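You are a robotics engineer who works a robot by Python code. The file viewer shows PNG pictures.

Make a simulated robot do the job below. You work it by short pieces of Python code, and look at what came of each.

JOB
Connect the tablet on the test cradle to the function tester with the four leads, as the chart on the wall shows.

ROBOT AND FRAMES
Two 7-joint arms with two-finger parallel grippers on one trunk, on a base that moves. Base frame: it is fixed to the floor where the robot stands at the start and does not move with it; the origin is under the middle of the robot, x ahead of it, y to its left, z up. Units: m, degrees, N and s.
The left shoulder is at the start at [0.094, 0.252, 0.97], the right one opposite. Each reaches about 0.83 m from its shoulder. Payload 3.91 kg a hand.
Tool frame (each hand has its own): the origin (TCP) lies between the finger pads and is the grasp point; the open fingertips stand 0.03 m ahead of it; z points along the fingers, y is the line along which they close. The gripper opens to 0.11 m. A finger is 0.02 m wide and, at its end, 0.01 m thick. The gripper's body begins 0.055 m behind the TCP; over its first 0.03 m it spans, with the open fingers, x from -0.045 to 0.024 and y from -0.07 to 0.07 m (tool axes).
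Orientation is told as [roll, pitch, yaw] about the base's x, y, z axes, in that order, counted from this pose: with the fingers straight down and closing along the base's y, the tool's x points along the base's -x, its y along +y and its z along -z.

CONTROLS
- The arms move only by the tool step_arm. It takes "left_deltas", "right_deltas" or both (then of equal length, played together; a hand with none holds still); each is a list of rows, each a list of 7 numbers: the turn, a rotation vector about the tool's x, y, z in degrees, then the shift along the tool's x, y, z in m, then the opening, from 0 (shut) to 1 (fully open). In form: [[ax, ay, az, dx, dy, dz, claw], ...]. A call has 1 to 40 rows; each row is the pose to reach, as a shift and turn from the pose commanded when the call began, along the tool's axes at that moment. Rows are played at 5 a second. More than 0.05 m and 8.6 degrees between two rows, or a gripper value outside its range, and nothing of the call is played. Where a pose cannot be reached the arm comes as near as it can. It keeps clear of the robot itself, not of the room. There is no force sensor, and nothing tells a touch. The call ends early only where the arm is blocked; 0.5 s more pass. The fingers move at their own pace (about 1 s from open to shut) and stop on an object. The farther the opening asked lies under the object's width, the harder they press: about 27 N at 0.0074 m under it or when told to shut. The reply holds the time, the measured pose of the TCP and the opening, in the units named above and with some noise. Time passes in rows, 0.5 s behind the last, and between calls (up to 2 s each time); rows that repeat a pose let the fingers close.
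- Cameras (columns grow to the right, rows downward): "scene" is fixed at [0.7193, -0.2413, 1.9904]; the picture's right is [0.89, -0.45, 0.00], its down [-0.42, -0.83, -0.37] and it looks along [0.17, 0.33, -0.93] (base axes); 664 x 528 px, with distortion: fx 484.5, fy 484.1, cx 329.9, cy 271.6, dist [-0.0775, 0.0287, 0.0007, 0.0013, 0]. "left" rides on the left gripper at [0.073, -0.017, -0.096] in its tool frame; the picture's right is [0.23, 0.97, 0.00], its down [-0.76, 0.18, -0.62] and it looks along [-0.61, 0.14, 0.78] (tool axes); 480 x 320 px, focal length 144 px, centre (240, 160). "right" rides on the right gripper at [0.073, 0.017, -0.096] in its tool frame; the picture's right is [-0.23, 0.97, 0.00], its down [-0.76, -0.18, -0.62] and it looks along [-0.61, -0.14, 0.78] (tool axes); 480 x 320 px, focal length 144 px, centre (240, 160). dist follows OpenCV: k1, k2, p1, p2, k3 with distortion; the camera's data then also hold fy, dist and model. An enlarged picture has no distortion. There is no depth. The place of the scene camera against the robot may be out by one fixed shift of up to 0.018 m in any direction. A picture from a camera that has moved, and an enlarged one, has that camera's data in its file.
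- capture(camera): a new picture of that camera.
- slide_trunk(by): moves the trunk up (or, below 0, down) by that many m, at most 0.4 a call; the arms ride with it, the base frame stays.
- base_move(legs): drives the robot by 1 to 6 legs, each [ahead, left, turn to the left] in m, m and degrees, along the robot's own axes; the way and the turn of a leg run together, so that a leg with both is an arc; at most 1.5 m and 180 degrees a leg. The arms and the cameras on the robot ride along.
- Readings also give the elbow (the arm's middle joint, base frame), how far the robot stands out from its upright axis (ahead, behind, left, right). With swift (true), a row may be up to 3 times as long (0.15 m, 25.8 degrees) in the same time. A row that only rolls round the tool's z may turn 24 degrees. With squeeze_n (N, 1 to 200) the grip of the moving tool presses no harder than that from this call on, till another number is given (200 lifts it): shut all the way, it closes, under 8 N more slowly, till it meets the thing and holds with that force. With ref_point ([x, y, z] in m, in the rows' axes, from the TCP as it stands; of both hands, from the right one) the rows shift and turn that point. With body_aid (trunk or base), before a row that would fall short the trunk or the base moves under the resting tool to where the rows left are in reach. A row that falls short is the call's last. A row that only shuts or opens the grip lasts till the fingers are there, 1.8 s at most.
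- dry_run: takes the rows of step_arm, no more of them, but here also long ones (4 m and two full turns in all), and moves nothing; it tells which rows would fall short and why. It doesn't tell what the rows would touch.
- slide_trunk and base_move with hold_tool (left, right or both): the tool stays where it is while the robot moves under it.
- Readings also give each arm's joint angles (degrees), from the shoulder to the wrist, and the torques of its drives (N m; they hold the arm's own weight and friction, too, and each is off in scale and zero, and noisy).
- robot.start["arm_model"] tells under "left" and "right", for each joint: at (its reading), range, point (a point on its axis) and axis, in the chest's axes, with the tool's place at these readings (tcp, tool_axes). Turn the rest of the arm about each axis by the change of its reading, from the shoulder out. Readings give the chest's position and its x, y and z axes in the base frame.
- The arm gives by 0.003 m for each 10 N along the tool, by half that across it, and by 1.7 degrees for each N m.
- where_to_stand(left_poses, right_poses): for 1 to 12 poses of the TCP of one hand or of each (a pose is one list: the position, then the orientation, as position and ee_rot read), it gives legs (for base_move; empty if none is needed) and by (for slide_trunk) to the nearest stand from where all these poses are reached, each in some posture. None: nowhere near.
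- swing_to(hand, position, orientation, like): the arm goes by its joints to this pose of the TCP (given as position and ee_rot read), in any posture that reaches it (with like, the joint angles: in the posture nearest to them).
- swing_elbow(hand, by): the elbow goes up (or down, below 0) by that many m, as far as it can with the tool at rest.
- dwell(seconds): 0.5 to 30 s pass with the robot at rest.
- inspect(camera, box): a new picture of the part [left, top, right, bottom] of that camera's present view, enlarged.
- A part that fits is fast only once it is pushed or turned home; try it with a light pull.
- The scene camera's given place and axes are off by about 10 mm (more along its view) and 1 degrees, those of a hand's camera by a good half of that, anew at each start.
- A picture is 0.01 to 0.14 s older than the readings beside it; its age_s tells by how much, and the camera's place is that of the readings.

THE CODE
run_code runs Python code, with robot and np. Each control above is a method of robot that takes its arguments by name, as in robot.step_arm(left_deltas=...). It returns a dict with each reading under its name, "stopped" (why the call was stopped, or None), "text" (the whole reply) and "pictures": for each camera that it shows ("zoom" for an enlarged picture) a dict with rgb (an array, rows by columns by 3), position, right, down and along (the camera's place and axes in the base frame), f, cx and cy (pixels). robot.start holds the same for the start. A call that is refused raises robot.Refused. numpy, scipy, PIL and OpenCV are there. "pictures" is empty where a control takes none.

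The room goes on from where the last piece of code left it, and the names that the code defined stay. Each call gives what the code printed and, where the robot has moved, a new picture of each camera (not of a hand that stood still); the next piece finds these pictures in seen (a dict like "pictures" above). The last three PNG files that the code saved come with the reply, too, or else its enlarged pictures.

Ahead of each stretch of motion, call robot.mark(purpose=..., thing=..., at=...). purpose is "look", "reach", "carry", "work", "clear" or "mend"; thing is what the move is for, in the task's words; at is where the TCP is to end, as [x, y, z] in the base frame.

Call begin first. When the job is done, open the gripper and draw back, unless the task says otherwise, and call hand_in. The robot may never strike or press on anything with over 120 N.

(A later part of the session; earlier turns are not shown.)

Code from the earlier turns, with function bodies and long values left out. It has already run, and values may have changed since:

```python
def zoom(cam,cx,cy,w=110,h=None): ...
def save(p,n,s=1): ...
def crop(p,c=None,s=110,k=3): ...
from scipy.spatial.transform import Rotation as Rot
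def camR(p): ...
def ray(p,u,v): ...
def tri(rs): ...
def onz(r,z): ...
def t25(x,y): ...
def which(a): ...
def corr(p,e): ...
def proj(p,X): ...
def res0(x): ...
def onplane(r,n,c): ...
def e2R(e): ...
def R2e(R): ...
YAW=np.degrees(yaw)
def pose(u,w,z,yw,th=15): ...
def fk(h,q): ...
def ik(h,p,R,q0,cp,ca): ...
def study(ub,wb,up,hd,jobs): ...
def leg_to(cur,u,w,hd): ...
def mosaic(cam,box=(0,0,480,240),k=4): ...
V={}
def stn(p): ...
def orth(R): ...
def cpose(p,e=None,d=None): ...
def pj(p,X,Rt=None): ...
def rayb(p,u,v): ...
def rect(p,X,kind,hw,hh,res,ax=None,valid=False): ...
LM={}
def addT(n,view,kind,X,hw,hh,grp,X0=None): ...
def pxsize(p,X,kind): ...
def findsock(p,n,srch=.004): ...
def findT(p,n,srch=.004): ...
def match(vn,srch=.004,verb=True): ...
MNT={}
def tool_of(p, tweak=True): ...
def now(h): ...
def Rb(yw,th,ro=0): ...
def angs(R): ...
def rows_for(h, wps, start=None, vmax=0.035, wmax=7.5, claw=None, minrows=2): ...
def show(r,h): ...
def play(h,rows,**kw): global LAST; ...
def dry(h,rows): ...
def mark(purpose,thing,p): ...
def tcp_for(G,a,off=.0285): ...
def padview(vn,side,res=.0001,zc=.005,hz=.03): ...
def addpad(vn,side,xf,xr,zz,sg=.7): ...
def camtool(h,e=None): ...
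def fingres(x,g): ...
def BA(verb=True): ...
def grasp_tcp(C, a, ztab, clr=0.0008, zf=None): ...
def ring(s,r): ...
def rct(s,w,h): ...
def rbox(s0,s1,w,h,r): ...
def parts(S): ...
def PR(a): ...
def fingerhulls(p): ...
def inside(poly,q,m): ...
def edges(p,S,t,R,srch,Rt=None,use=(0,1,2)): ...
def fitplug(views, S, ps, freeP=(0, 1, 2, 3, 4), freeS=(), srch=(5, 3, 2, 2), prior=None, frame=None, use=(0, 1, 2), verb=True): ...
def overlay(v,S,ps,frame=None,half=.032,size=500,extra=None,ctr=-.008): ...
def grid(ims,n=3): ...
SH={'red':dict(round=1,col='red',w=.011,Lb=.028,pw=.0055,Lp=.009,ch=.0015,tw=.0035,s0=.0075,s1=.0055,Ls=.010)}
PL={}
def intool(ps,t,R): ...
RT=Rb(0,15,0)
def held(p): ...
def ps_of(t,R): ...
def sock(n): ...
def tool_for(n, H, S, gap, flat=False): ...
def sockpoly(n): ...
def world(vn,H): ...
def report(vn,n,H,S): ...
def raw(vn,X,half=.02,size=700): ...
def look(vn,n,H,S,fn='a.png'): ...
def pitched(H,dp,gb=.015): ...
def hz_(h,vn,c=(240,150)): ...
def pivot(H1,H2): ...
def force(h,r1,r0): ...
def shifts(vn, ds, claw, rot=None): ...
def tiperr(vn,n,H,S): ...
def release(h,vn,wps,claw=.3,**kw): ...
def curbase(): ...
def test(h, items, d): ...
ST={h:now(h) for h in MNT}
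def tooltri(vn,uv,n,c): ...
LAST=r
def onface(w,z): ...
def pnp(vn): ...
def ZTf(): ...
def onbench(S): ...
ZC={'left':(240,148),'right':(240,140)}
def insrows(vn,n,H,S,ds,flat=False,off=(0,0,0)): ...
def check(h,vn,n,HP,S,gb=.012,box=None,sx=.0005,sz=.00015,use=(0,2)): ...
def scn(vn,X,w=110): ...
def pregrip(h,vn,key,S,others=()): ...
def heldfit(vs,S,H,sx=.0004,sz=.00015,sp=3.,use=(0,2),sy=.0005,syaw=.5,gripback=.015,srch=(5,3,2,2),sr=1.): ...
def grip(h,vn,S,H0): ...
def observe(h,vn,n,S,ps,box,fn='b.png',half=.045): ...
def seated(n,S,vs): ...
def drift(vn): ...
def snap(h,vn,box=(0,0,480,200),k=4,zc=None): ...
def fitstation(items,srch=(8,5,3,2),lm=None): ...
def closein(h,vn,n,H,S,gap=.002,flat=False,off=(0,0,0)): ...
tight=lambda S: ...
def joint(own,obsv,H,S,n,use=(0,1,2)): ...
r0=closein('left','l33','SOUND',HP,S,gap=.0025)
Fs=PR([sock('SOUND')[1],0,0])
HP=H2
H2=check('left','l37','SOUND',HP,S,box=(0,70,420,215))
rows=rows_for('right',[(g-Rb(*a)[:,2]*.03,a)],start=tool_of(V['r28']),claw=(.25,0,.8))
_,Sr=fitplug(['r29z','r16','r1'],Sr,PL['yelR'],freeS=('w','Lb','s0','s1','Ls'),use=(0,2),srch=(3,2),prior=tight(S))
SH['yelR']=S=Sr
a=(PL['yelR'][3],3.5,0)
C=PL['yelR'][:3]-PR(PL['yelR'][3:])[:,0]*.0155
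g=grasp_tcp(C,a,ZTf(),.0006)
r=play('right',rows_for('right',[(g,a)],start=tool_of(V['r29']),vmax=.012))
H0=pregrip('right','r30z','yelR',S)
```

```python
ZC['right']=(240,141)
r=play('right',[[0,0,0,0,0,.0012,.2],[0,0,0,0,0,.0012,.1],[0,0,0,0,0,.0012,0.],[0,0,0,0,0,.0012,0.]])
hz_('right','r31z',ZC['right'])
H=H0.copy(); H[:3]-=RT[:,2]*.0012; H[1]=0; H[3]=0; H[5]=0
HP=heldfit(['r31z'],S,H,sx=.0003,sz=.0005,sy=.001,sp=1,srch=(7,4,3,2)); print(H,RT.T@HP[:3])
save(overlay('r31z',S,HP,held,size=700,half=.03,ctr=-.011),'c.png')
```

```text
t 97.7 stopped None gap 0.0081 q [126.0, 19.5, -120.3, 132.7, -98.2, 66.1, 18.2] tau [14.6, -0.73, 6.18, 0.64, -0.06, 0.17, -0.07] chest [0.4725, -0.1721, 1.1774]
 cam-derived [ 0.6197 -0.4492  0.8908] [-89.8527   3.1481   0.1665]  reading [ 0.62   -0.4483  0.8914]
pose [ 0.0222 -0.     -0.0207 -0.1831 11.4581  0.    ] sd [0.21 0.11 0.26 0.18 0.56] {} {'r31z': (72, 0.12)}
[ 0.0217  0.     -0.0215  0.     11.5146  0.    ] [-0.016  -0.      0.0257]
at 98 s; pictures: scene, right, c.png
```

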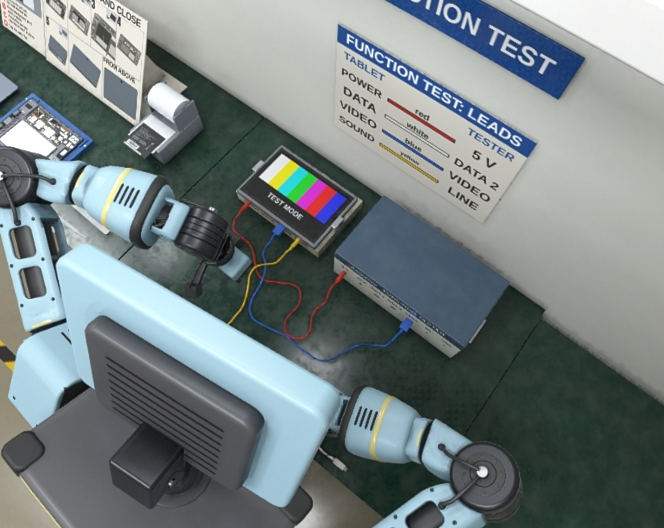

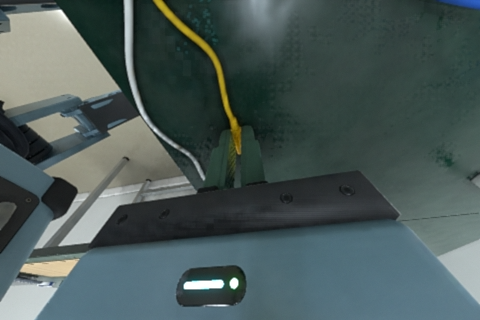

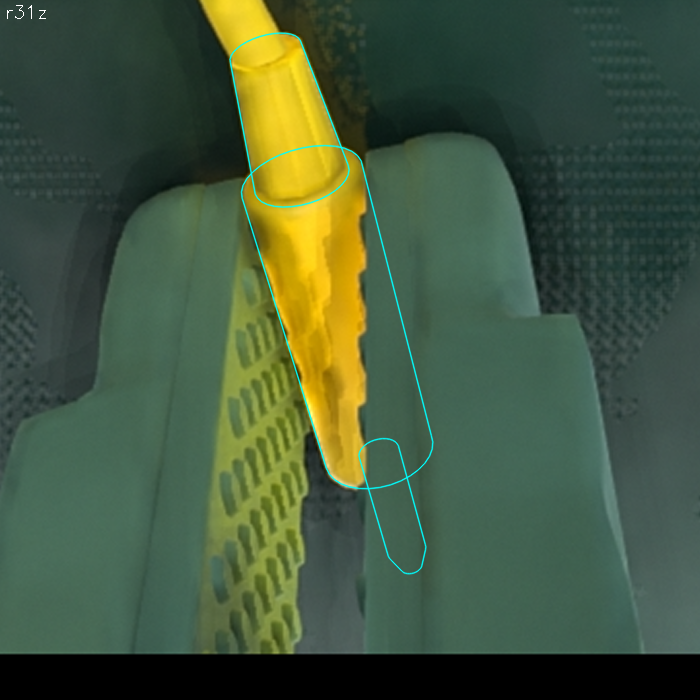

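```python
g,a=tool_for('LINE',HP,S,.007); print(g,a)
t,R=tool_of(V['r30z']); t=t-[0,0,.0014]
rows=rows_for('right',[(t+[.008,-.002,.06],(-82,3.5,0)),(np.array([.725,-.50,1.015]),(-36,3.5,0)),(g+[-.045,.004,.022],(-3,a[1],0)),(g,a)],start=(t,R)); dry('right',rows)
mark('carry','yellow lead to the tester LINE socket',tool_for('LINE',HP,S,-.014)[0])
r=play('right',rows)
snap('right','r32',box=(180,60,480,215),zc=ZC['right']); BA(1)
H2=heldfit(['r32z'],S,HP,sp=10,sx=.0003,sz=.0003,gripback=.010,srch=(9,5,3,2,2))
ps=look('r32z','LINE',H2,S)
observe('left','l39','LINE',S,ps,(0,90,240,200),half=.05)
```

```text
[ 0.8693 -0.5599  0.9351] [0.4736 3.542  0.0364]
16 rows: every row is in reach
t 101.3 stopped None gap 0.0082 q [123.5, 32.9, -111.6, 90.6, -84.6, 71.6, -127.8] tau [18.92, -0.77, 8.11, -0.98, -0.2, 0.01, -0.04] chest [0.4724, -0.1713, 1.1756]
 cam-derived [ 0.8676 -0.5601  0.9353] [ 0.2581  3.4632 -0.0045]  reading [ 0.8693 -0.5602  0.9349]
r32 5 landmarks ['D1', 'D2', 'MIC']
cost 351.7 dof 1195 stations rms [0.58 0.53 0.47 0.42 0.59 0.69] fing 0.7
scene [-13.21  -6.24  15.37 -18.49  14.99   4.51] +- [0.84 0.91 1.1  0.7  0.71 0.45]
left [ 0.26 -8.32  0.91 -1.07 -1.87  5.24] +- [0.11 0.8  0.79 0.52 0.42 0.39]
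right [  2.19   2.46  -0.56 -10.07  -3.5   -4.17] +- [0.12 0.78 0.82 0.55 0.43 0.39]
{'uA': (0.90515, 0.2), 'yA': (0.00495, 0.54), 'zA': (0.91026, 1.11), 'uB': (0.90954, 0.2), 'uC': (0.90687, 0.2), 'yC': (0.00507, 0.51), 'zC': (0.91042, 1.11), 'zS': (0.92047, 1.11), 'dl': (0.0012, 0.15), 'zf': (0.02943, 1.3), 'hwf': (0.00979, 0.08)}
{'l33': (6, 0.1, 0.2), 'l38': (25, 0.08, 0.3), 'r28': (17, 0.05, 0.1), 'r32': (5, 0.06, 0.1)}
pose [ 0.0223 -0.     -0.0207 -0.4134 11.052   0.    ] sd [0.2  0.09 0.22 0.19 0.65] {} {'r32z': (72, 0.07)}
tip - socket (mm; along, left, up) [-8.18  0.03 -0.37] yaw/pitch/roll [-0.43 -0.48 -0.11]
l39 19 landmarks ['12V', 'D1', 'D2', 'MIC', 'LINE']
at 101 s; pictures: scene, right, a.png, b.png
```

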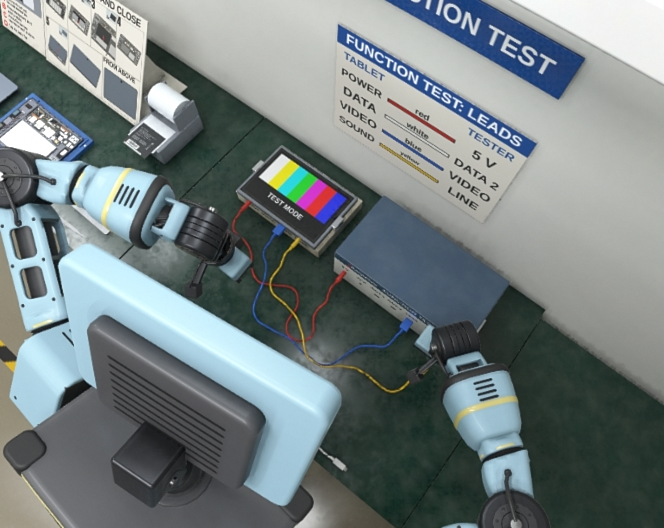

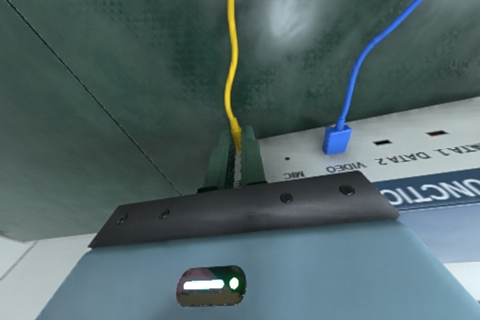

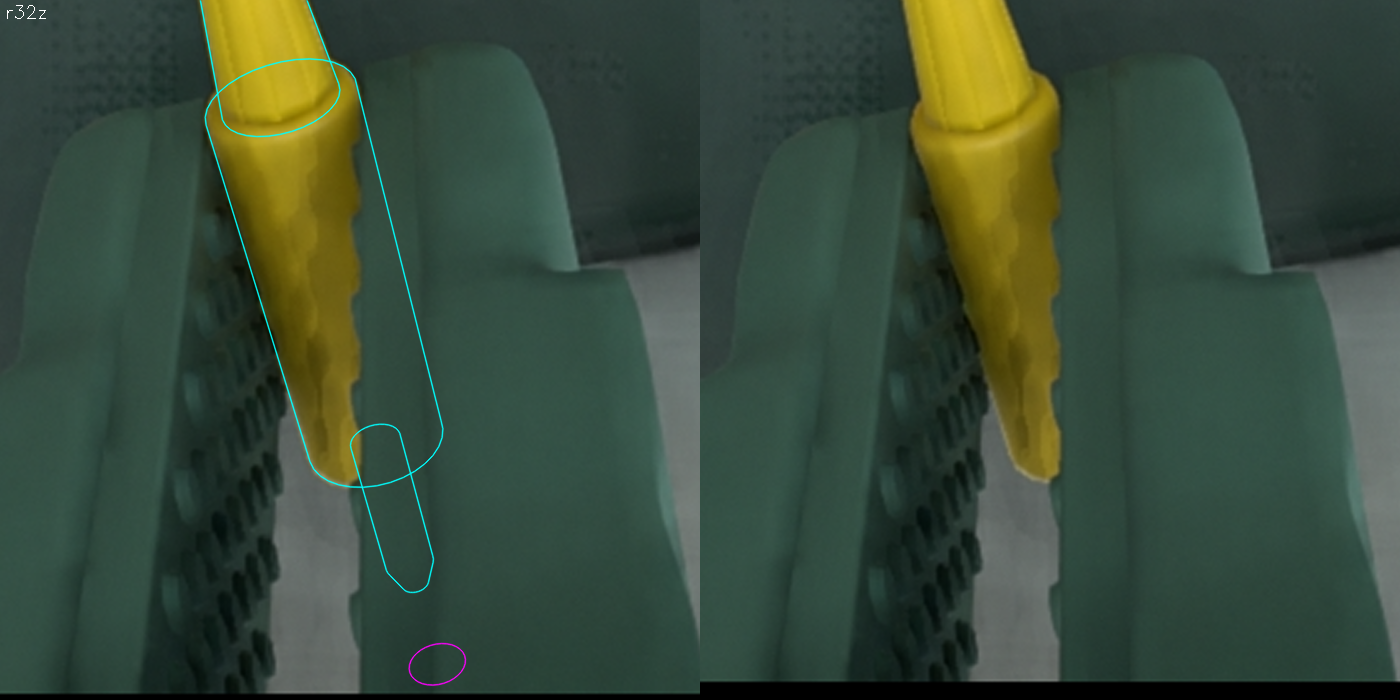

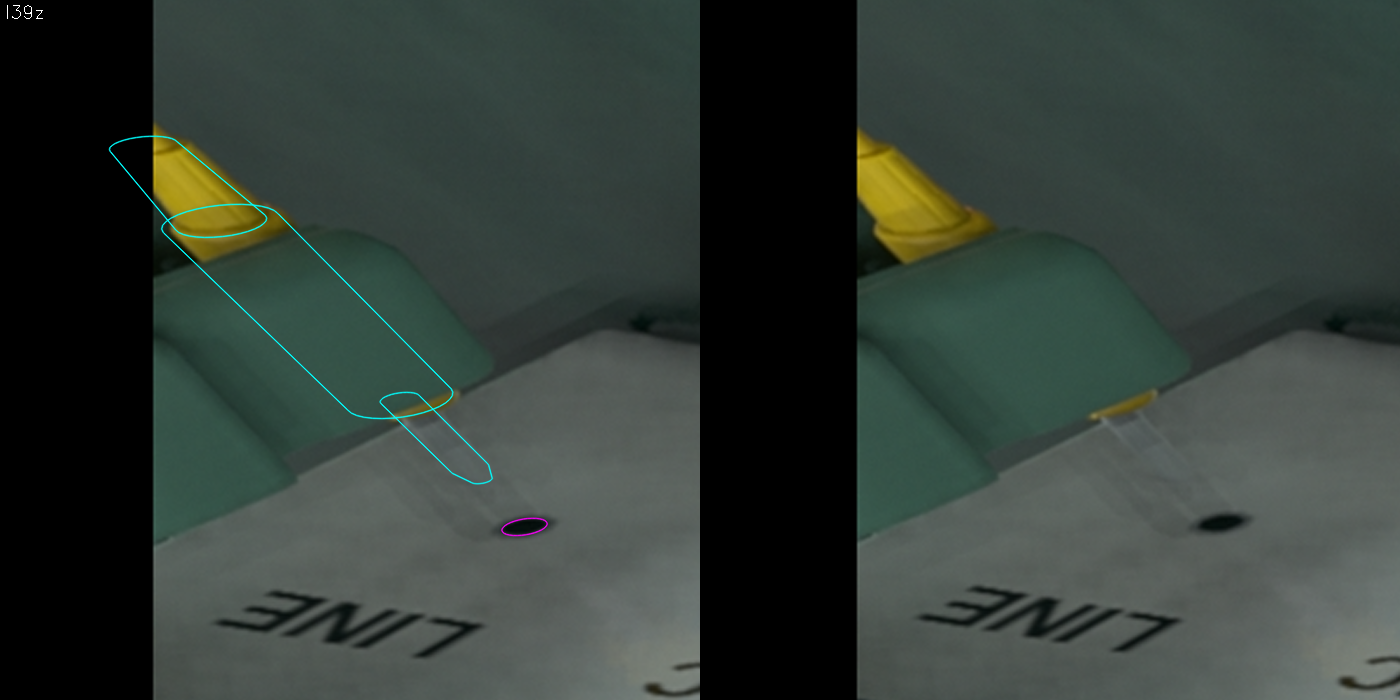

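```python
Hj,ps=joint('r32z','l39z',H2,S,'LINE',use=(0,2)); print(H2,Hj)
HP=Hj.copy(); HP[5]=0
r0=closein('right','r32','LINE',HP,S,gap=.0025)
H2=check('right','r33','LINE',HP,S,box=(180,60,480,215),sx=.0002); ps=look('r33z','LINE',H2,S)
observe('left','l40','LINE',S,ps,(0,90,240,200),half=.04)
Hj,ps=joint('r33z','l40z',H2,S,'LINE',use=(0,2))
im=raw('l40z',sock('LINE')[0]-[.007,0,0],.022,700); im=np.clip((im.astype(float)-70)*3.5,0,255).astype(np.uint8)
save(np.hstack([overlay('l40z',S,ps,half=.022,ctr=S['Lp']-.0045,size=700,extra=[sockpoly('LINE')]),im]),'c.png')
```

```text
pose [ 0.8861 -0.5597  0.9098 -0.015   0.365  -0.1067] sd [0.06 0.08 0.17 0.15 0.32] {} {'r32z': (72, 0.08), 'l39z': (58, 0.1)}
tip - socket (mm; along, left, up) [-7.81  0.01 -0.5 ] yaw/pitch/roll [-0.31  0.37 -0.11]
[ 0.0223 -0.     -0.0207 -0.4134 11.052   0.    ] [ 0.0227 -0.0001 -0.021  -0.2846 11.8932 -0.0258]
t 102.1 stopped None gap 0.0082 q [123.0, 32.0, -111.2, 88.3, -83.6, 72.2, -129.8] tau [19.66, -1.71, 8.02, -1.23, -0.19, 0.1, -0.01] chest [0.4723, -0.1716, 1.1756]
 cam-derived [ 0.8739 -0.5594  0.9344] [0.7457 2.8496 0.0325]  reading [ 0.8752 -0.5591  0.9348]
r33 5 landmarks ['D1', 'D2', 'MIC']
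pose [ 0.0227 -0.0001 -0.0211 -0.356  11.6415  0.    ] sd [0.12 0.08 0.18 0.18 0.61] {} {'r33z': (72, 0.06)}
tip - socket (mm; along, left, up) [-1.8   0.21 -1.07] yaw/pitch/roll [ 0.08 -0.49 -0.03]
l40 19 landmarks ['12V', 'D1', 'D2', 'MIC', 'LINE']
pose [ 0.892  -0.5596  0.9095  0.3823 -0.3286 -0.0284] sd [0.06 0.08 0.18 0.15 0.34] {} {'r33z': (71, 0.05), 'l40z': (74, 0.15)}
tip - socket (mm; along, left, up) [-1.85  0.22 -0.95] yaw/pitch/roll [ 0.09 -0.33 -0.03]
at 102 s; pictures: scene, right, a.png, b.png, c.png
```

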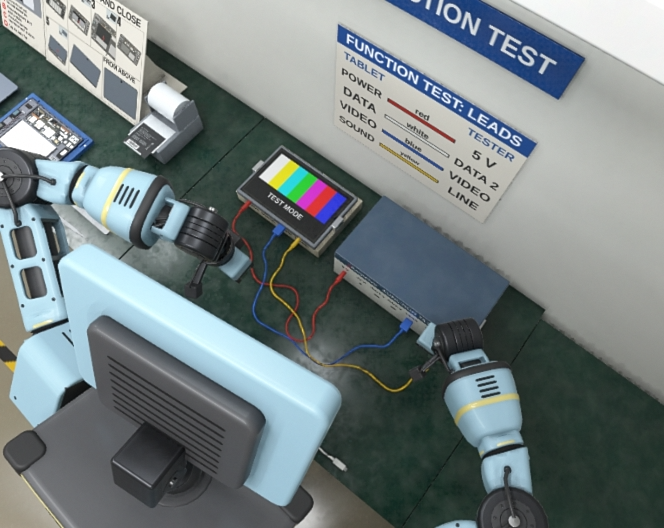

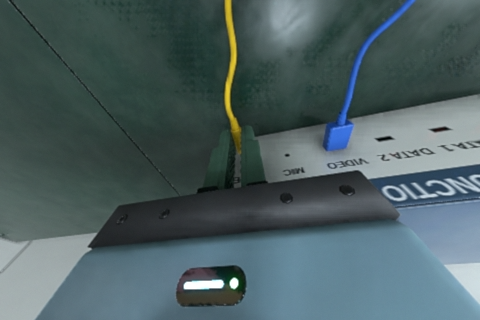

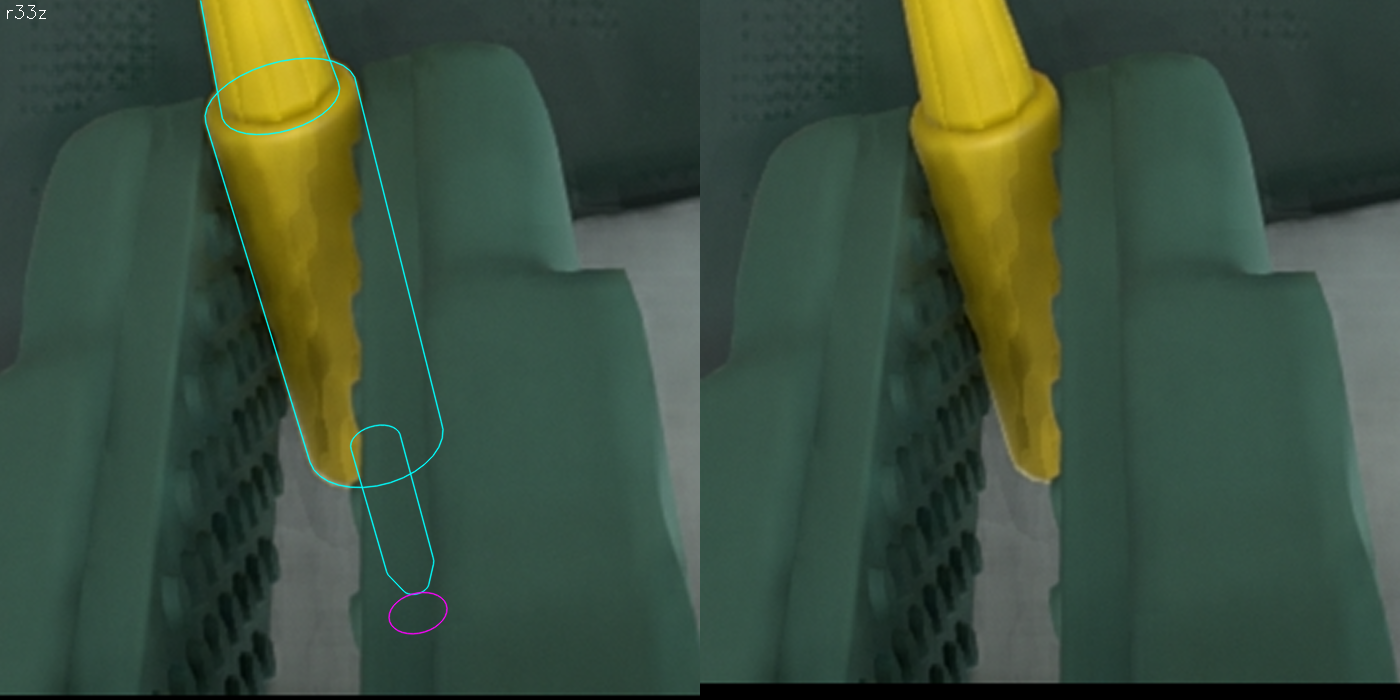

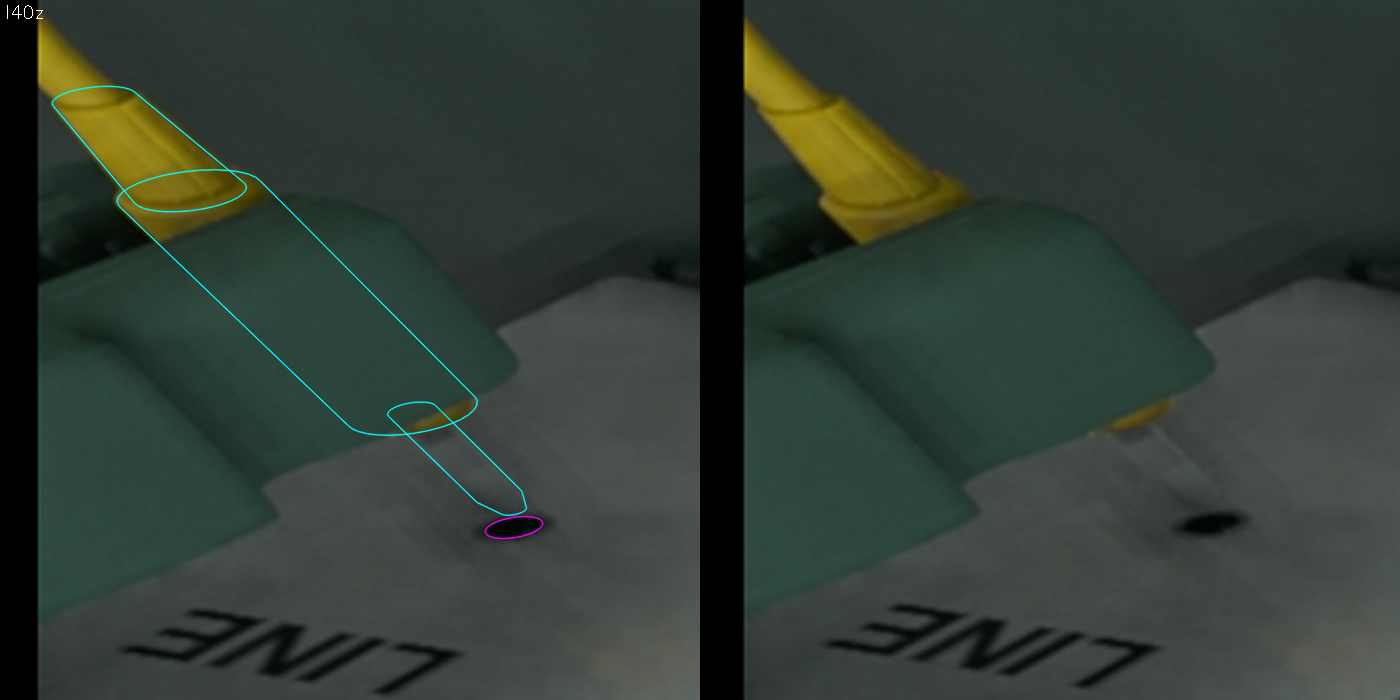

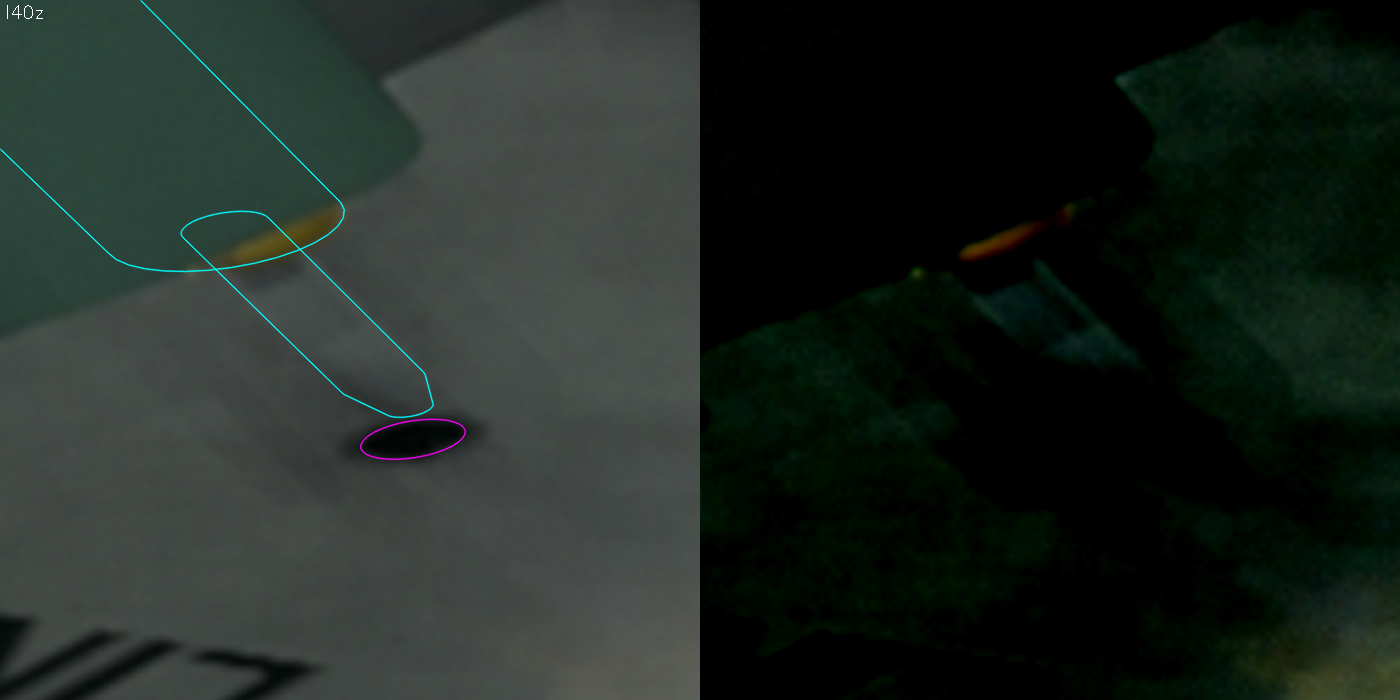

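```python
HP=Hj.copy(); HP[5]=0; Fs=PR([sock('LINE')[1],0,0])
mark('work','press the yellow plug into the tester LINE socket',tool_for('LINE',HP,S,-S['Lp'])[0])
r=play('right',shifts('r33',[Fs@np.array([d,-.0002,.00095]) for d in (.0004,.0018,.0042,.0072)],0)); F=force('right',r,r0); print('force',F)
H2=check('right','r34','LINE',HP,S,box=(180,60,480,215)); ps=look('r34z','LINE',H2,S)
observe('left','l41','LINE',S,ps,(0,90,240,200),half=.04)
```

```text
t 103.2 stopped None gap 0.0082 q [122.6, 31.3, -110.8, 86.2, -83.0, 72.7, -131.4] tau [20.41, -0.59, 8.11, -2.6, -0.88, -0.1, -0.07] chest [0.4716, -0.1707, 1.175]
 cam-derived [ 0.8807 -0.5593  0.9364] [0.93   2.6714 0.1291]  reading [ 0.8801 -0.5604  0.9364]
force [ 3.4721 -1.8714  0.0093]
r34 6 landmarks ['D1', 'D2', 'MIC']
pose [ 0.0226 -0.0001 -0.0211 -0.3164 11.4442  0.    ] sd [0.16 0.09 0.18 0.2  0.7 ] {} {'r34z': (71, 0.07)}
tip - socket (mm; along, left, up) [ 4.21 -0.06 -0.13] yaw/pitch/roll [ 0.29 -0.88  0.06]
l41 17 landmarks ['12V', 'D1', 'D2', 'MIC']
at 103 s; pictures: scene, right, a.png, b.png
```

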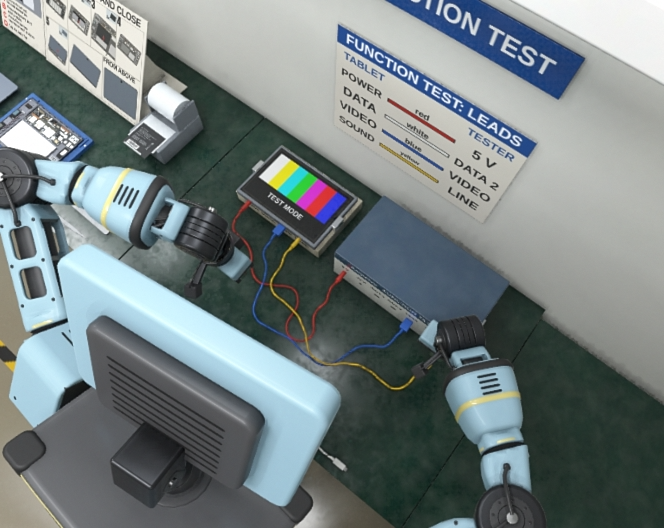

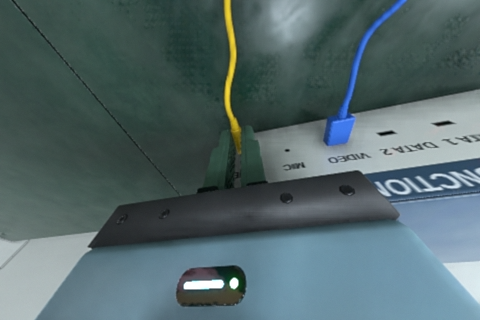

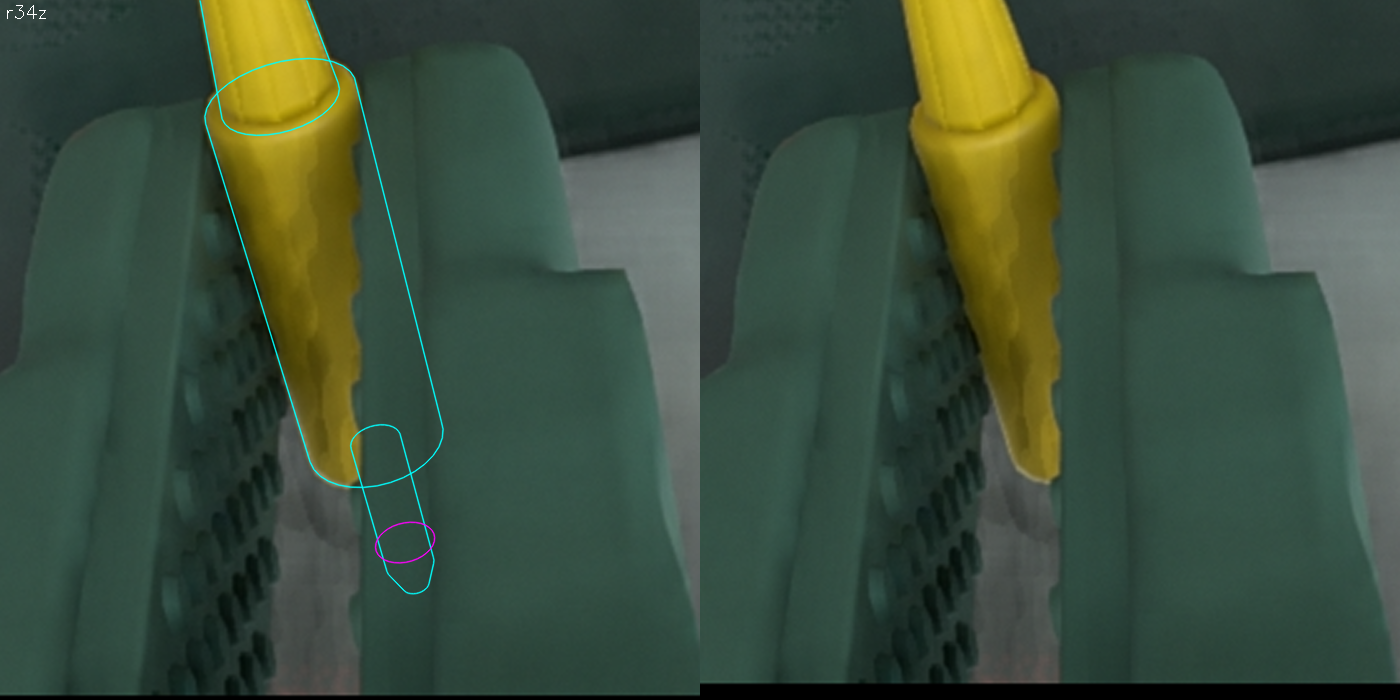

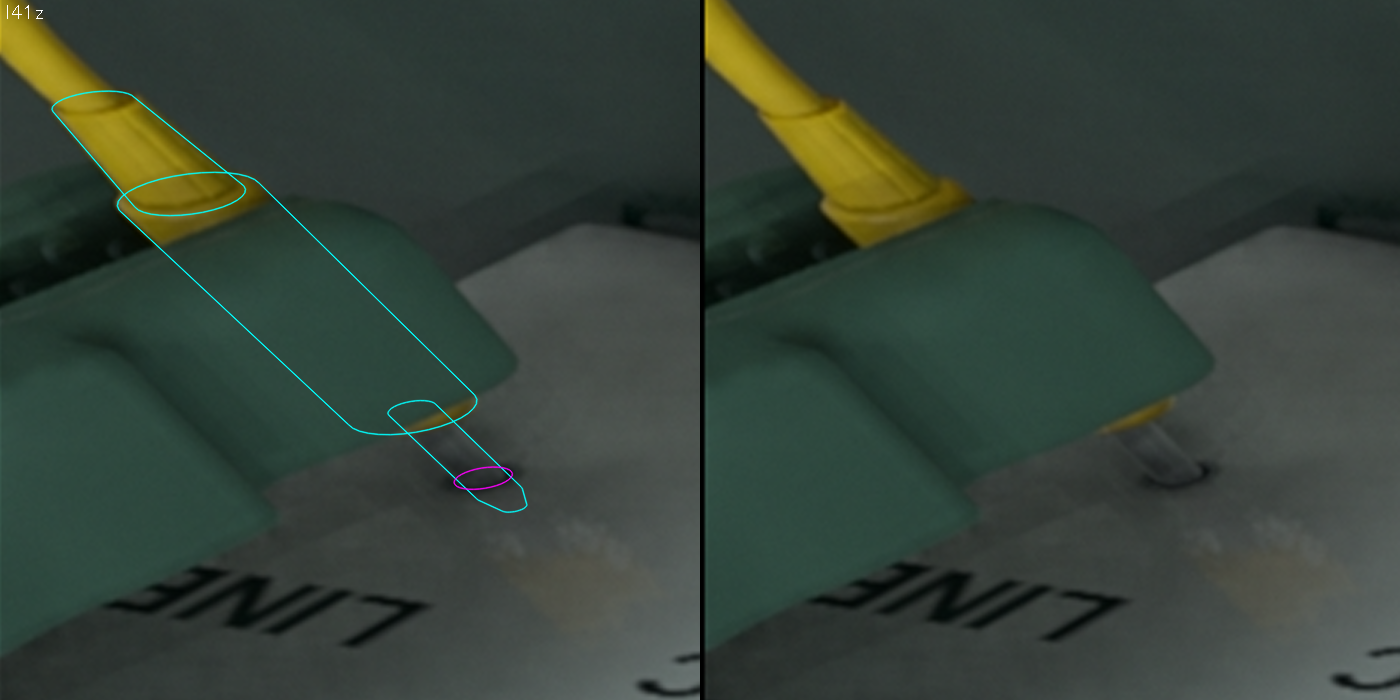

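```python
HP=H2
def pressrows(vn,H,D,fr,dtilt=0.):
    t,R=tool_of(V[vn]); front=world(vn,H)[:3]; rows=[]
    for f in fr:
        Q=Rot.from_rotvec(Fs[:,1]*-np.radians(dtilt*f)).as_matrix(); t2=front+Q@(t-front)+Fs[:,0]*D*f
        rows.append([float(x) for x in np.r_[np.degrees(Rot.from_matrix(R.T@Q@R).as_rotvec()),R.T@(t2-t),0]])
    return rows
r=play('right',pressrows('r34',HP,.0155,(.14,.32,.52,.72,.88,1),.8)); print('force',force('right',r,r0))
H2=check('right','r35','LINE',HP,S,box=(180,60,480,215)); ps=look('r35z','LINE',H2,S)
```

```text
t 104.6 stopped None gap 0.0082 q [121.9, 30.0, -110.2, 82.9, -82.5, 73.1, -133.4] tau [23.87, -0.82, 9.81, -6.4, -2.62, -2.22, -0.23] chest [0.4704, -0.1711, 1.1753]
 cam-derived [ 0.8906 -0.5611  0.936 ] [0.9003 2.5936 0.191 ]  reading [ 0.8918 -0.5589  0.9374]
force [18.6764 -0.5218 -0.4261]
r35 7 landmarks ['D1', 'D2', 'MIC']
pose [ 0.0226 -0.0001 -0.0211 -0.3875 11.3447  0.    ] sd [0.16 0.09 0.18 0.2  0.71] {} {'r35z': (71, 0.08)}
tip - socket (mm; along, left, up) [13.77 -0.07 -0.23] yaw/pitch/roll [ 0.23 -1.05  0.12]
at 105 s; pictures: scene, right, a.png
```

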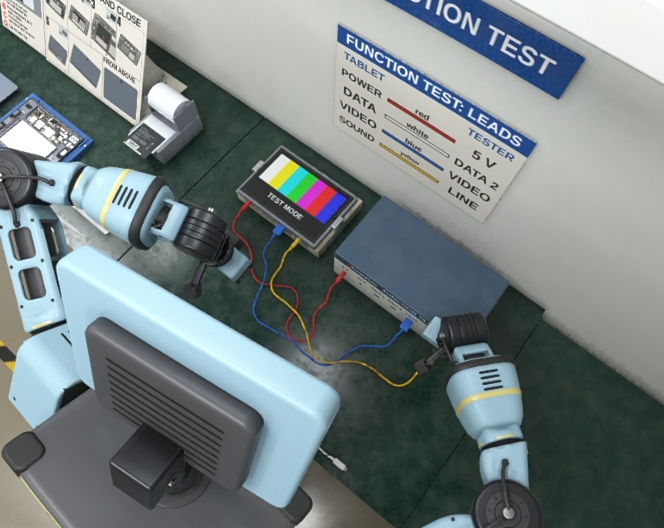

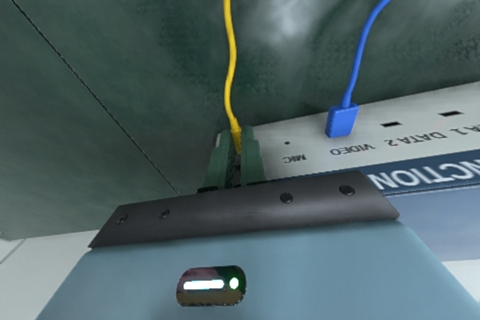

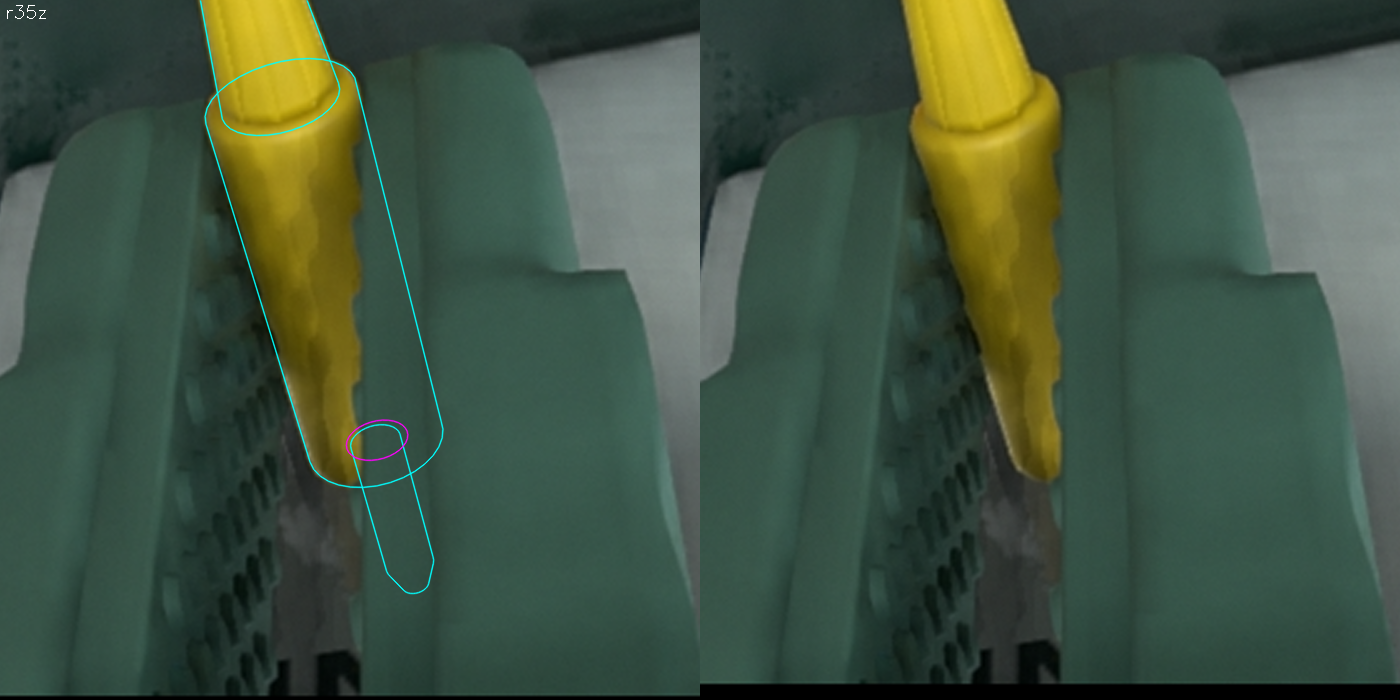

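```python
HP=H2
mark('work','light pull on the yellow plug in the tester',tool_of(V['r35'])[0])
r=play('right',shifts('r35',[Fs@np.array([d,0,0]) for d in (-.003,-.0062,-.0085)],0)); print('force',force('right',r,r0))
H2=check('right','r36','LINE',HP,S,box=(180,60,480,215)); ps=report('r36z','LINE',H2,S)
if tiperr('r36z','LINE',H2,S)[0]>.0135:
    p=np.array([.745,-.545,1.03]); mark('clear','yellow plug in the tester',p)
    r=release('right','r36',[(p,(0,5,0))],claw=.28)
    snap('right','r37',box=(120,0,480,200)); BA(1)
    scn('s12',LM['MIC']['X']-[.02,0,0]); save(V['s12'],'a.png',1.4); save(V['r37'],'b.png',1)
    for vs in (['s12'],['r37']): seated('LINE',S,vs)
```

```text
t 105.4 stopped None gap 0.0082 q [122.1, 30.6, -110.3, 84.4, -83.5, 72.5, -132.2] tau [20.99, -1.59, 7.92, -1.49, -0.38, -0.65, -0.1] chest [0.4731, -0.1705, 1.1759]
 cam-derived [ 0.8901 -0.5595  0.9356] [0.809  3.4351 0.1507]  reading [ 0.8915 -0.5589  0.937 ]
force [ 1.6878 -0.1213  1.0256]
r36 6 landmarks ['D1', 'D2', 'MIC']
pose [ 0.0226 -0.0001 -0.0211 -0.3951 11.3145  0.    ] sd [0.16 0.09 0.18 0.2  0.7 ] {} {'r36z': (71, 0.07)}
tip - socket (mm; along, left, up) [13.78 -0.09 -0.12] yaw/pitch/roll [ 0.14 -0.27  0.1 ]
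t 108.5 stopped None gap 0.031 q [137.2, 43.2, -108.2, 121.0, -81.3, 78.2, -108.7] tau [14.86, -3.04, 7.45, -2.23, -0.03, 0.1, -0.13] chest [0.4721, -0.17, 1.1766]
 cam-derived [ 0.745  -0.5429  1.0289] [0.1138 5.4908 0.1291]  reading [ 0.7458 -0.5438  1.0299]
r37 13 landmarks ['12V', 'D1', 'D2']
cost 354.6 dof 1221 stations rms [0.58 0.53 0.47 0.41 0.58 0.68] fing 0.7
scene [-13.2   -6.19  15.45 -18.44  14.96   4.55] +- [0.83 0.91 1.1  0.69 0.7  0.44]
left [ 0.26 -8.29  0.88 -1.09 -1.89  5.26] +- [0.1  0.8  0.79 0.51 0.42 0.38]
right [  2.18   2.49  -0.61 -10.04  -3.49  -4.17] +- [0.12 0.78 0.82 0.54 0.41 0.38]
{'uA': (0.90513, 0.2), 'yA': (0.00492, 0.54), 'zA': (0.91031, 1.11), 'uB': (0.90953, 0.2), 'uC': (0.90685, 0.19), 'yC': (0.00503, 0.51), 'zC': (0.91047, 1.11), 'zS': (0.92052, 1.11), 'dl': (0.0012, 0.15), 'zf': (0.02938, 1.29), 'hwf': (0.00979, 0.08)}
{'l38': (25, 0.08, 0.3), 'r28': (17, 0.05, 0.1), 'r32': (5, 0.06, 0.1), 'r37': (13, 0.05, 0.1)}
LINE body front - socket (mm) [ 0.    0.12 -0.  ] [ 0.31 -0.11  0.  ]
LINE body front - socket (mm) [-0.16 -0.03 -0.01] [ 0.04 -0.21  0.  ]
at 108 s; pictures: scene, right, a.png, b.png
```

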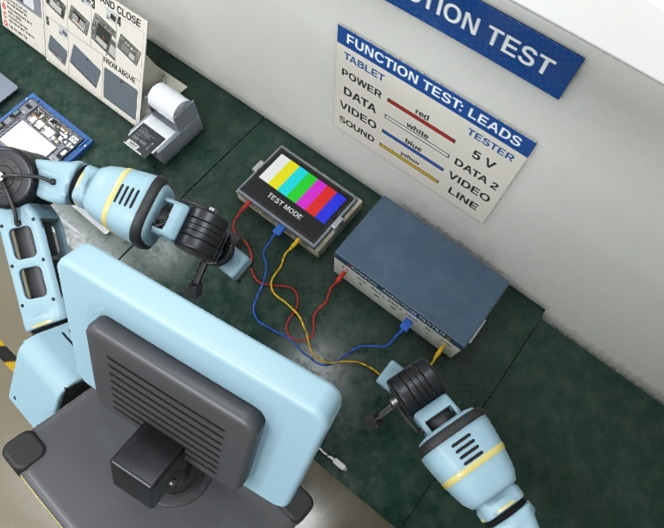

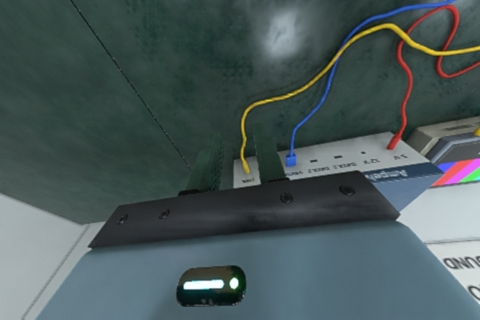

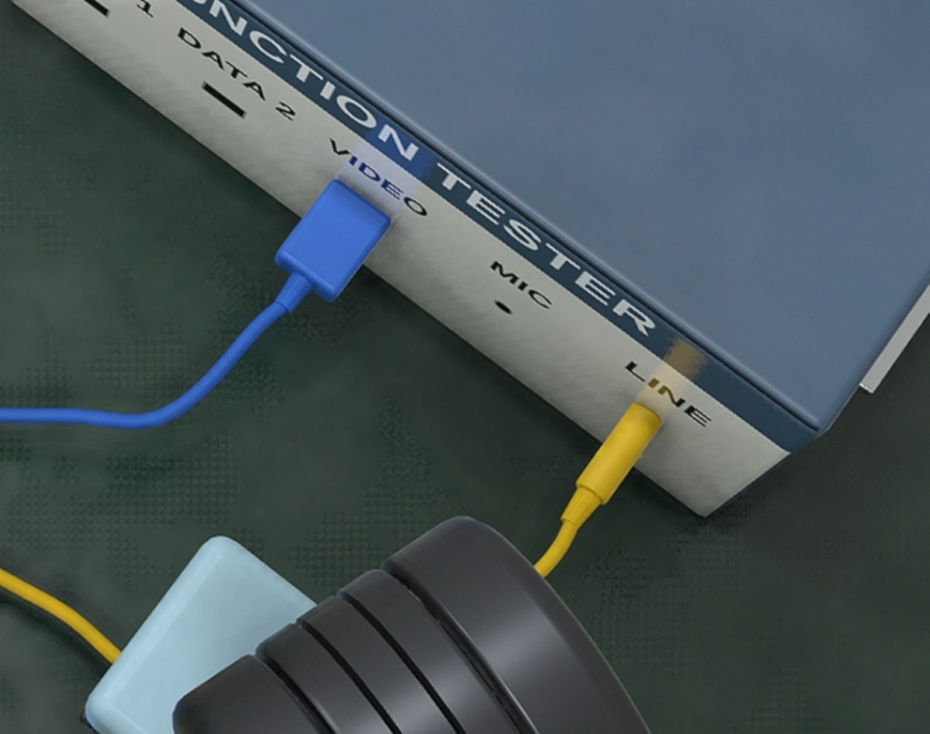

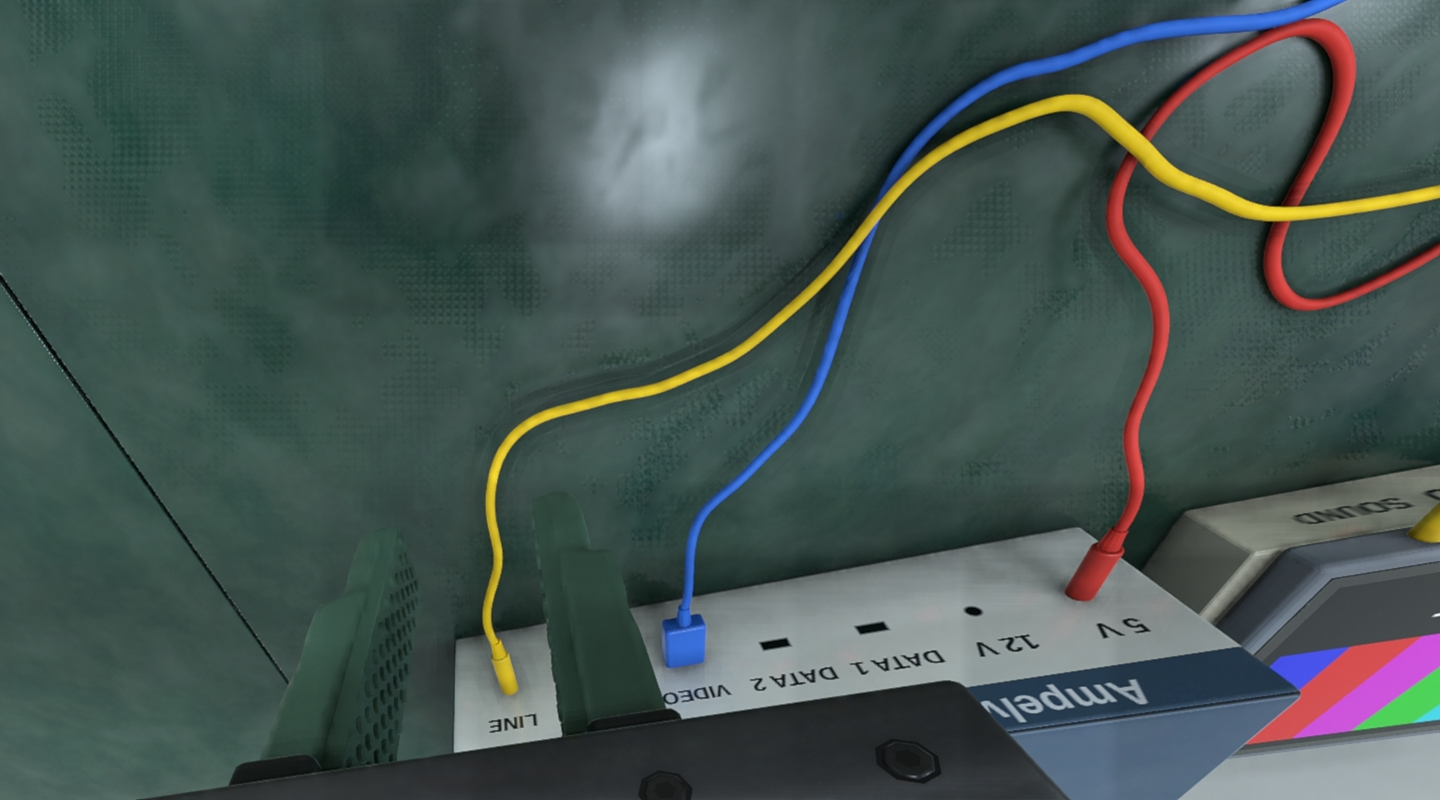

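```python
def test(h,items,d):
    c,_=curbase(); Rz=Rot.from_euler('z',-d[2],degrees=True); wps=[]
    for G,a in items: wps.append((c+Rz.apply(tcp_for(G,a,.025)-c-[d[0],d[1],0]),(a[0]-d[2],a[1],a[2])))
    rows=rows_for(h,wps,start=ST[h],vmax=.085,wmax=20); return robot.dry_run(**{h+'_deltas':rows[:40]})['text'][:260]+' /%d'%len(rows)
ST={h:now(h) for h in MNT}; zs=.9104; zg=.865
its=[([.565,-.532,zg],(-90,6,0)),([.78,-.2,.98],(-20,6,0)),([.902,-.031,zs],(0,6,0)),([.7,0.,1.0],(45,6,0)),([.5617,.068,zg],(90,6,0)),([.7,-.2,1.0],(40,6,0)),([.902,-.418,zs],(0,6,0))]
c,hd=curbase(); print(c,hd)
for u,w,h_ in [(.26,-.05,0),(.27,-.1,8),(.25,-.08,15),(.22,-.05,20),(.28,-.02,5),(.24,-.12,22)]:
    print((u,w,h_),test('right',its,(u-c[0],w-c[1],h_-hd)))
CA2=np.array(LAST['chest axes']).T; cpl=np.array([.039,0,1.176]); CAl=Rot.from_euler('z',-(hd+YAW),degrees=True).as_matrix()@CA2
def study2(ub,wb,hd_):
    Bh=Rot.from_euler('z',hd_,degrees=True).as_matrix(); cp=np.array([ub,wb,0])+Bh@cpl; ca=Bh@CAl; q=np.array(LAST['right_joint angles']); print('--',ub,wb,hd_)
    for G,a in its[::2]:
        q,e=ik('right',tcp_for(G,a,.025),Rb(*a),q,cp,ca); pts=fk('right',q)[2]; print(np.round(q).astype(int),round(e,1),cp+ca@pts[3],round(np.linalg.norm(pts[5]-pts[1]),3))
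for s_ in [(.26,-.05,0),(.25,-.08,15),(.22,-.05,20)]: study2(*s_)
```

```text
[ 0.327 -0.346  0.   ] -3.321773225684673
(0.26, -0.05, 0) every row is in reach /27
(0.27, -0.1, 8) right hand would fall short: row 4 (row 4: joint 4 at its end (1 is at the shoulder); short by 0.025 m and 7.0 degrees; another posture of the arm reaches the last pose; with body_aid the robot looks for a place from which the rows are in reach) /27
(0.25, -0.08, 15) right hand would fall short: row 3, 4, 5, 6 (row 3: joint 4 at its end (1 is at the shoulder); short by 0.014 m and 4.0 degrees; another posture of the arm reaches the last pose; with body_aid the robot looks for a place from which the rows are in reach) /28
(0.22, -0.05, 20) right hand would fall short: row 3, 4, 5, 6 (row 3: joint 4 at its end (1 is at the shoulder); short by 0.024 m and 5.0 degrees; another posture of the arm reaches the last pose; with body_aid the robot looks for a place from which the rows are in reach) /28
(0.28, -0.02, 5) every row is in reach /27
(0.24, -0.12, 22) right hand would fall short: row 3, 4, 5, 6, 7, 8 (row 3: joint 4 at its end (1 is at the shoulder); short by 0.046 m and 11.0 degrees; another posture of the arm reaches the last pose; with body_aid the robot looks for a place from which the rows are in reach /28
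-- 0.26 -0.05 0
[ 110   99 -105  128 -106   79  -58] 0.0 [ 0.2956 -0.6354  1.1615] 0.335
[ 110   -8  -94   37  -94   81 -134] 0.0 [ 0.6419 -0.2265  1.1481] 0.626
[ 110   -5 -103  106  -99   73 -158] 0.0 [ 0.6452 -0.245   1.1412] 0.434
[ 113   42  -97   63  -89   77 -158] 0.0 [ 0.5848 -0.5018  1.1613] 0.576
-- 0.25 -0.08 15
[ 108  122 -106  137 -109   76  -57] 0.0 [ 0.3003 -0.6353  1.1756] 0.294
[ 112   16  -96   61  -93   81 -119] 0.0 [ 0.7032 -0.2822  1.1565] 0.582
[ 111    5 -104  111 -101   73 -148] 0.0 [ 0.6932 -0.225   1.1479] 0.412
[ 119   66 -105   82  -90   75 -148] 0.0 [ 0.604  -0.5475  1.1748] 0.523
-- 0.22 -0.05 20
[ 105  127 -104  129 -105   73  -65] 0.0 [ 0.2888 -0.5932  1.1881] 0.33
[ 112   26  -96   65  -93   80 -121] 0.0 [ 0.6937 -0.2751  1.158 ] 0.573
[ 111   18 -104  118 -102   73 -148] 0.0 [ 0.6908 -0.2259  1.1487] 0.383
[ 118   72 -105   76  -88   75 -156] 0.0 [ 0.5889 -0.5105  1.1717] 0.543
at 108 s; pictures: scene
```

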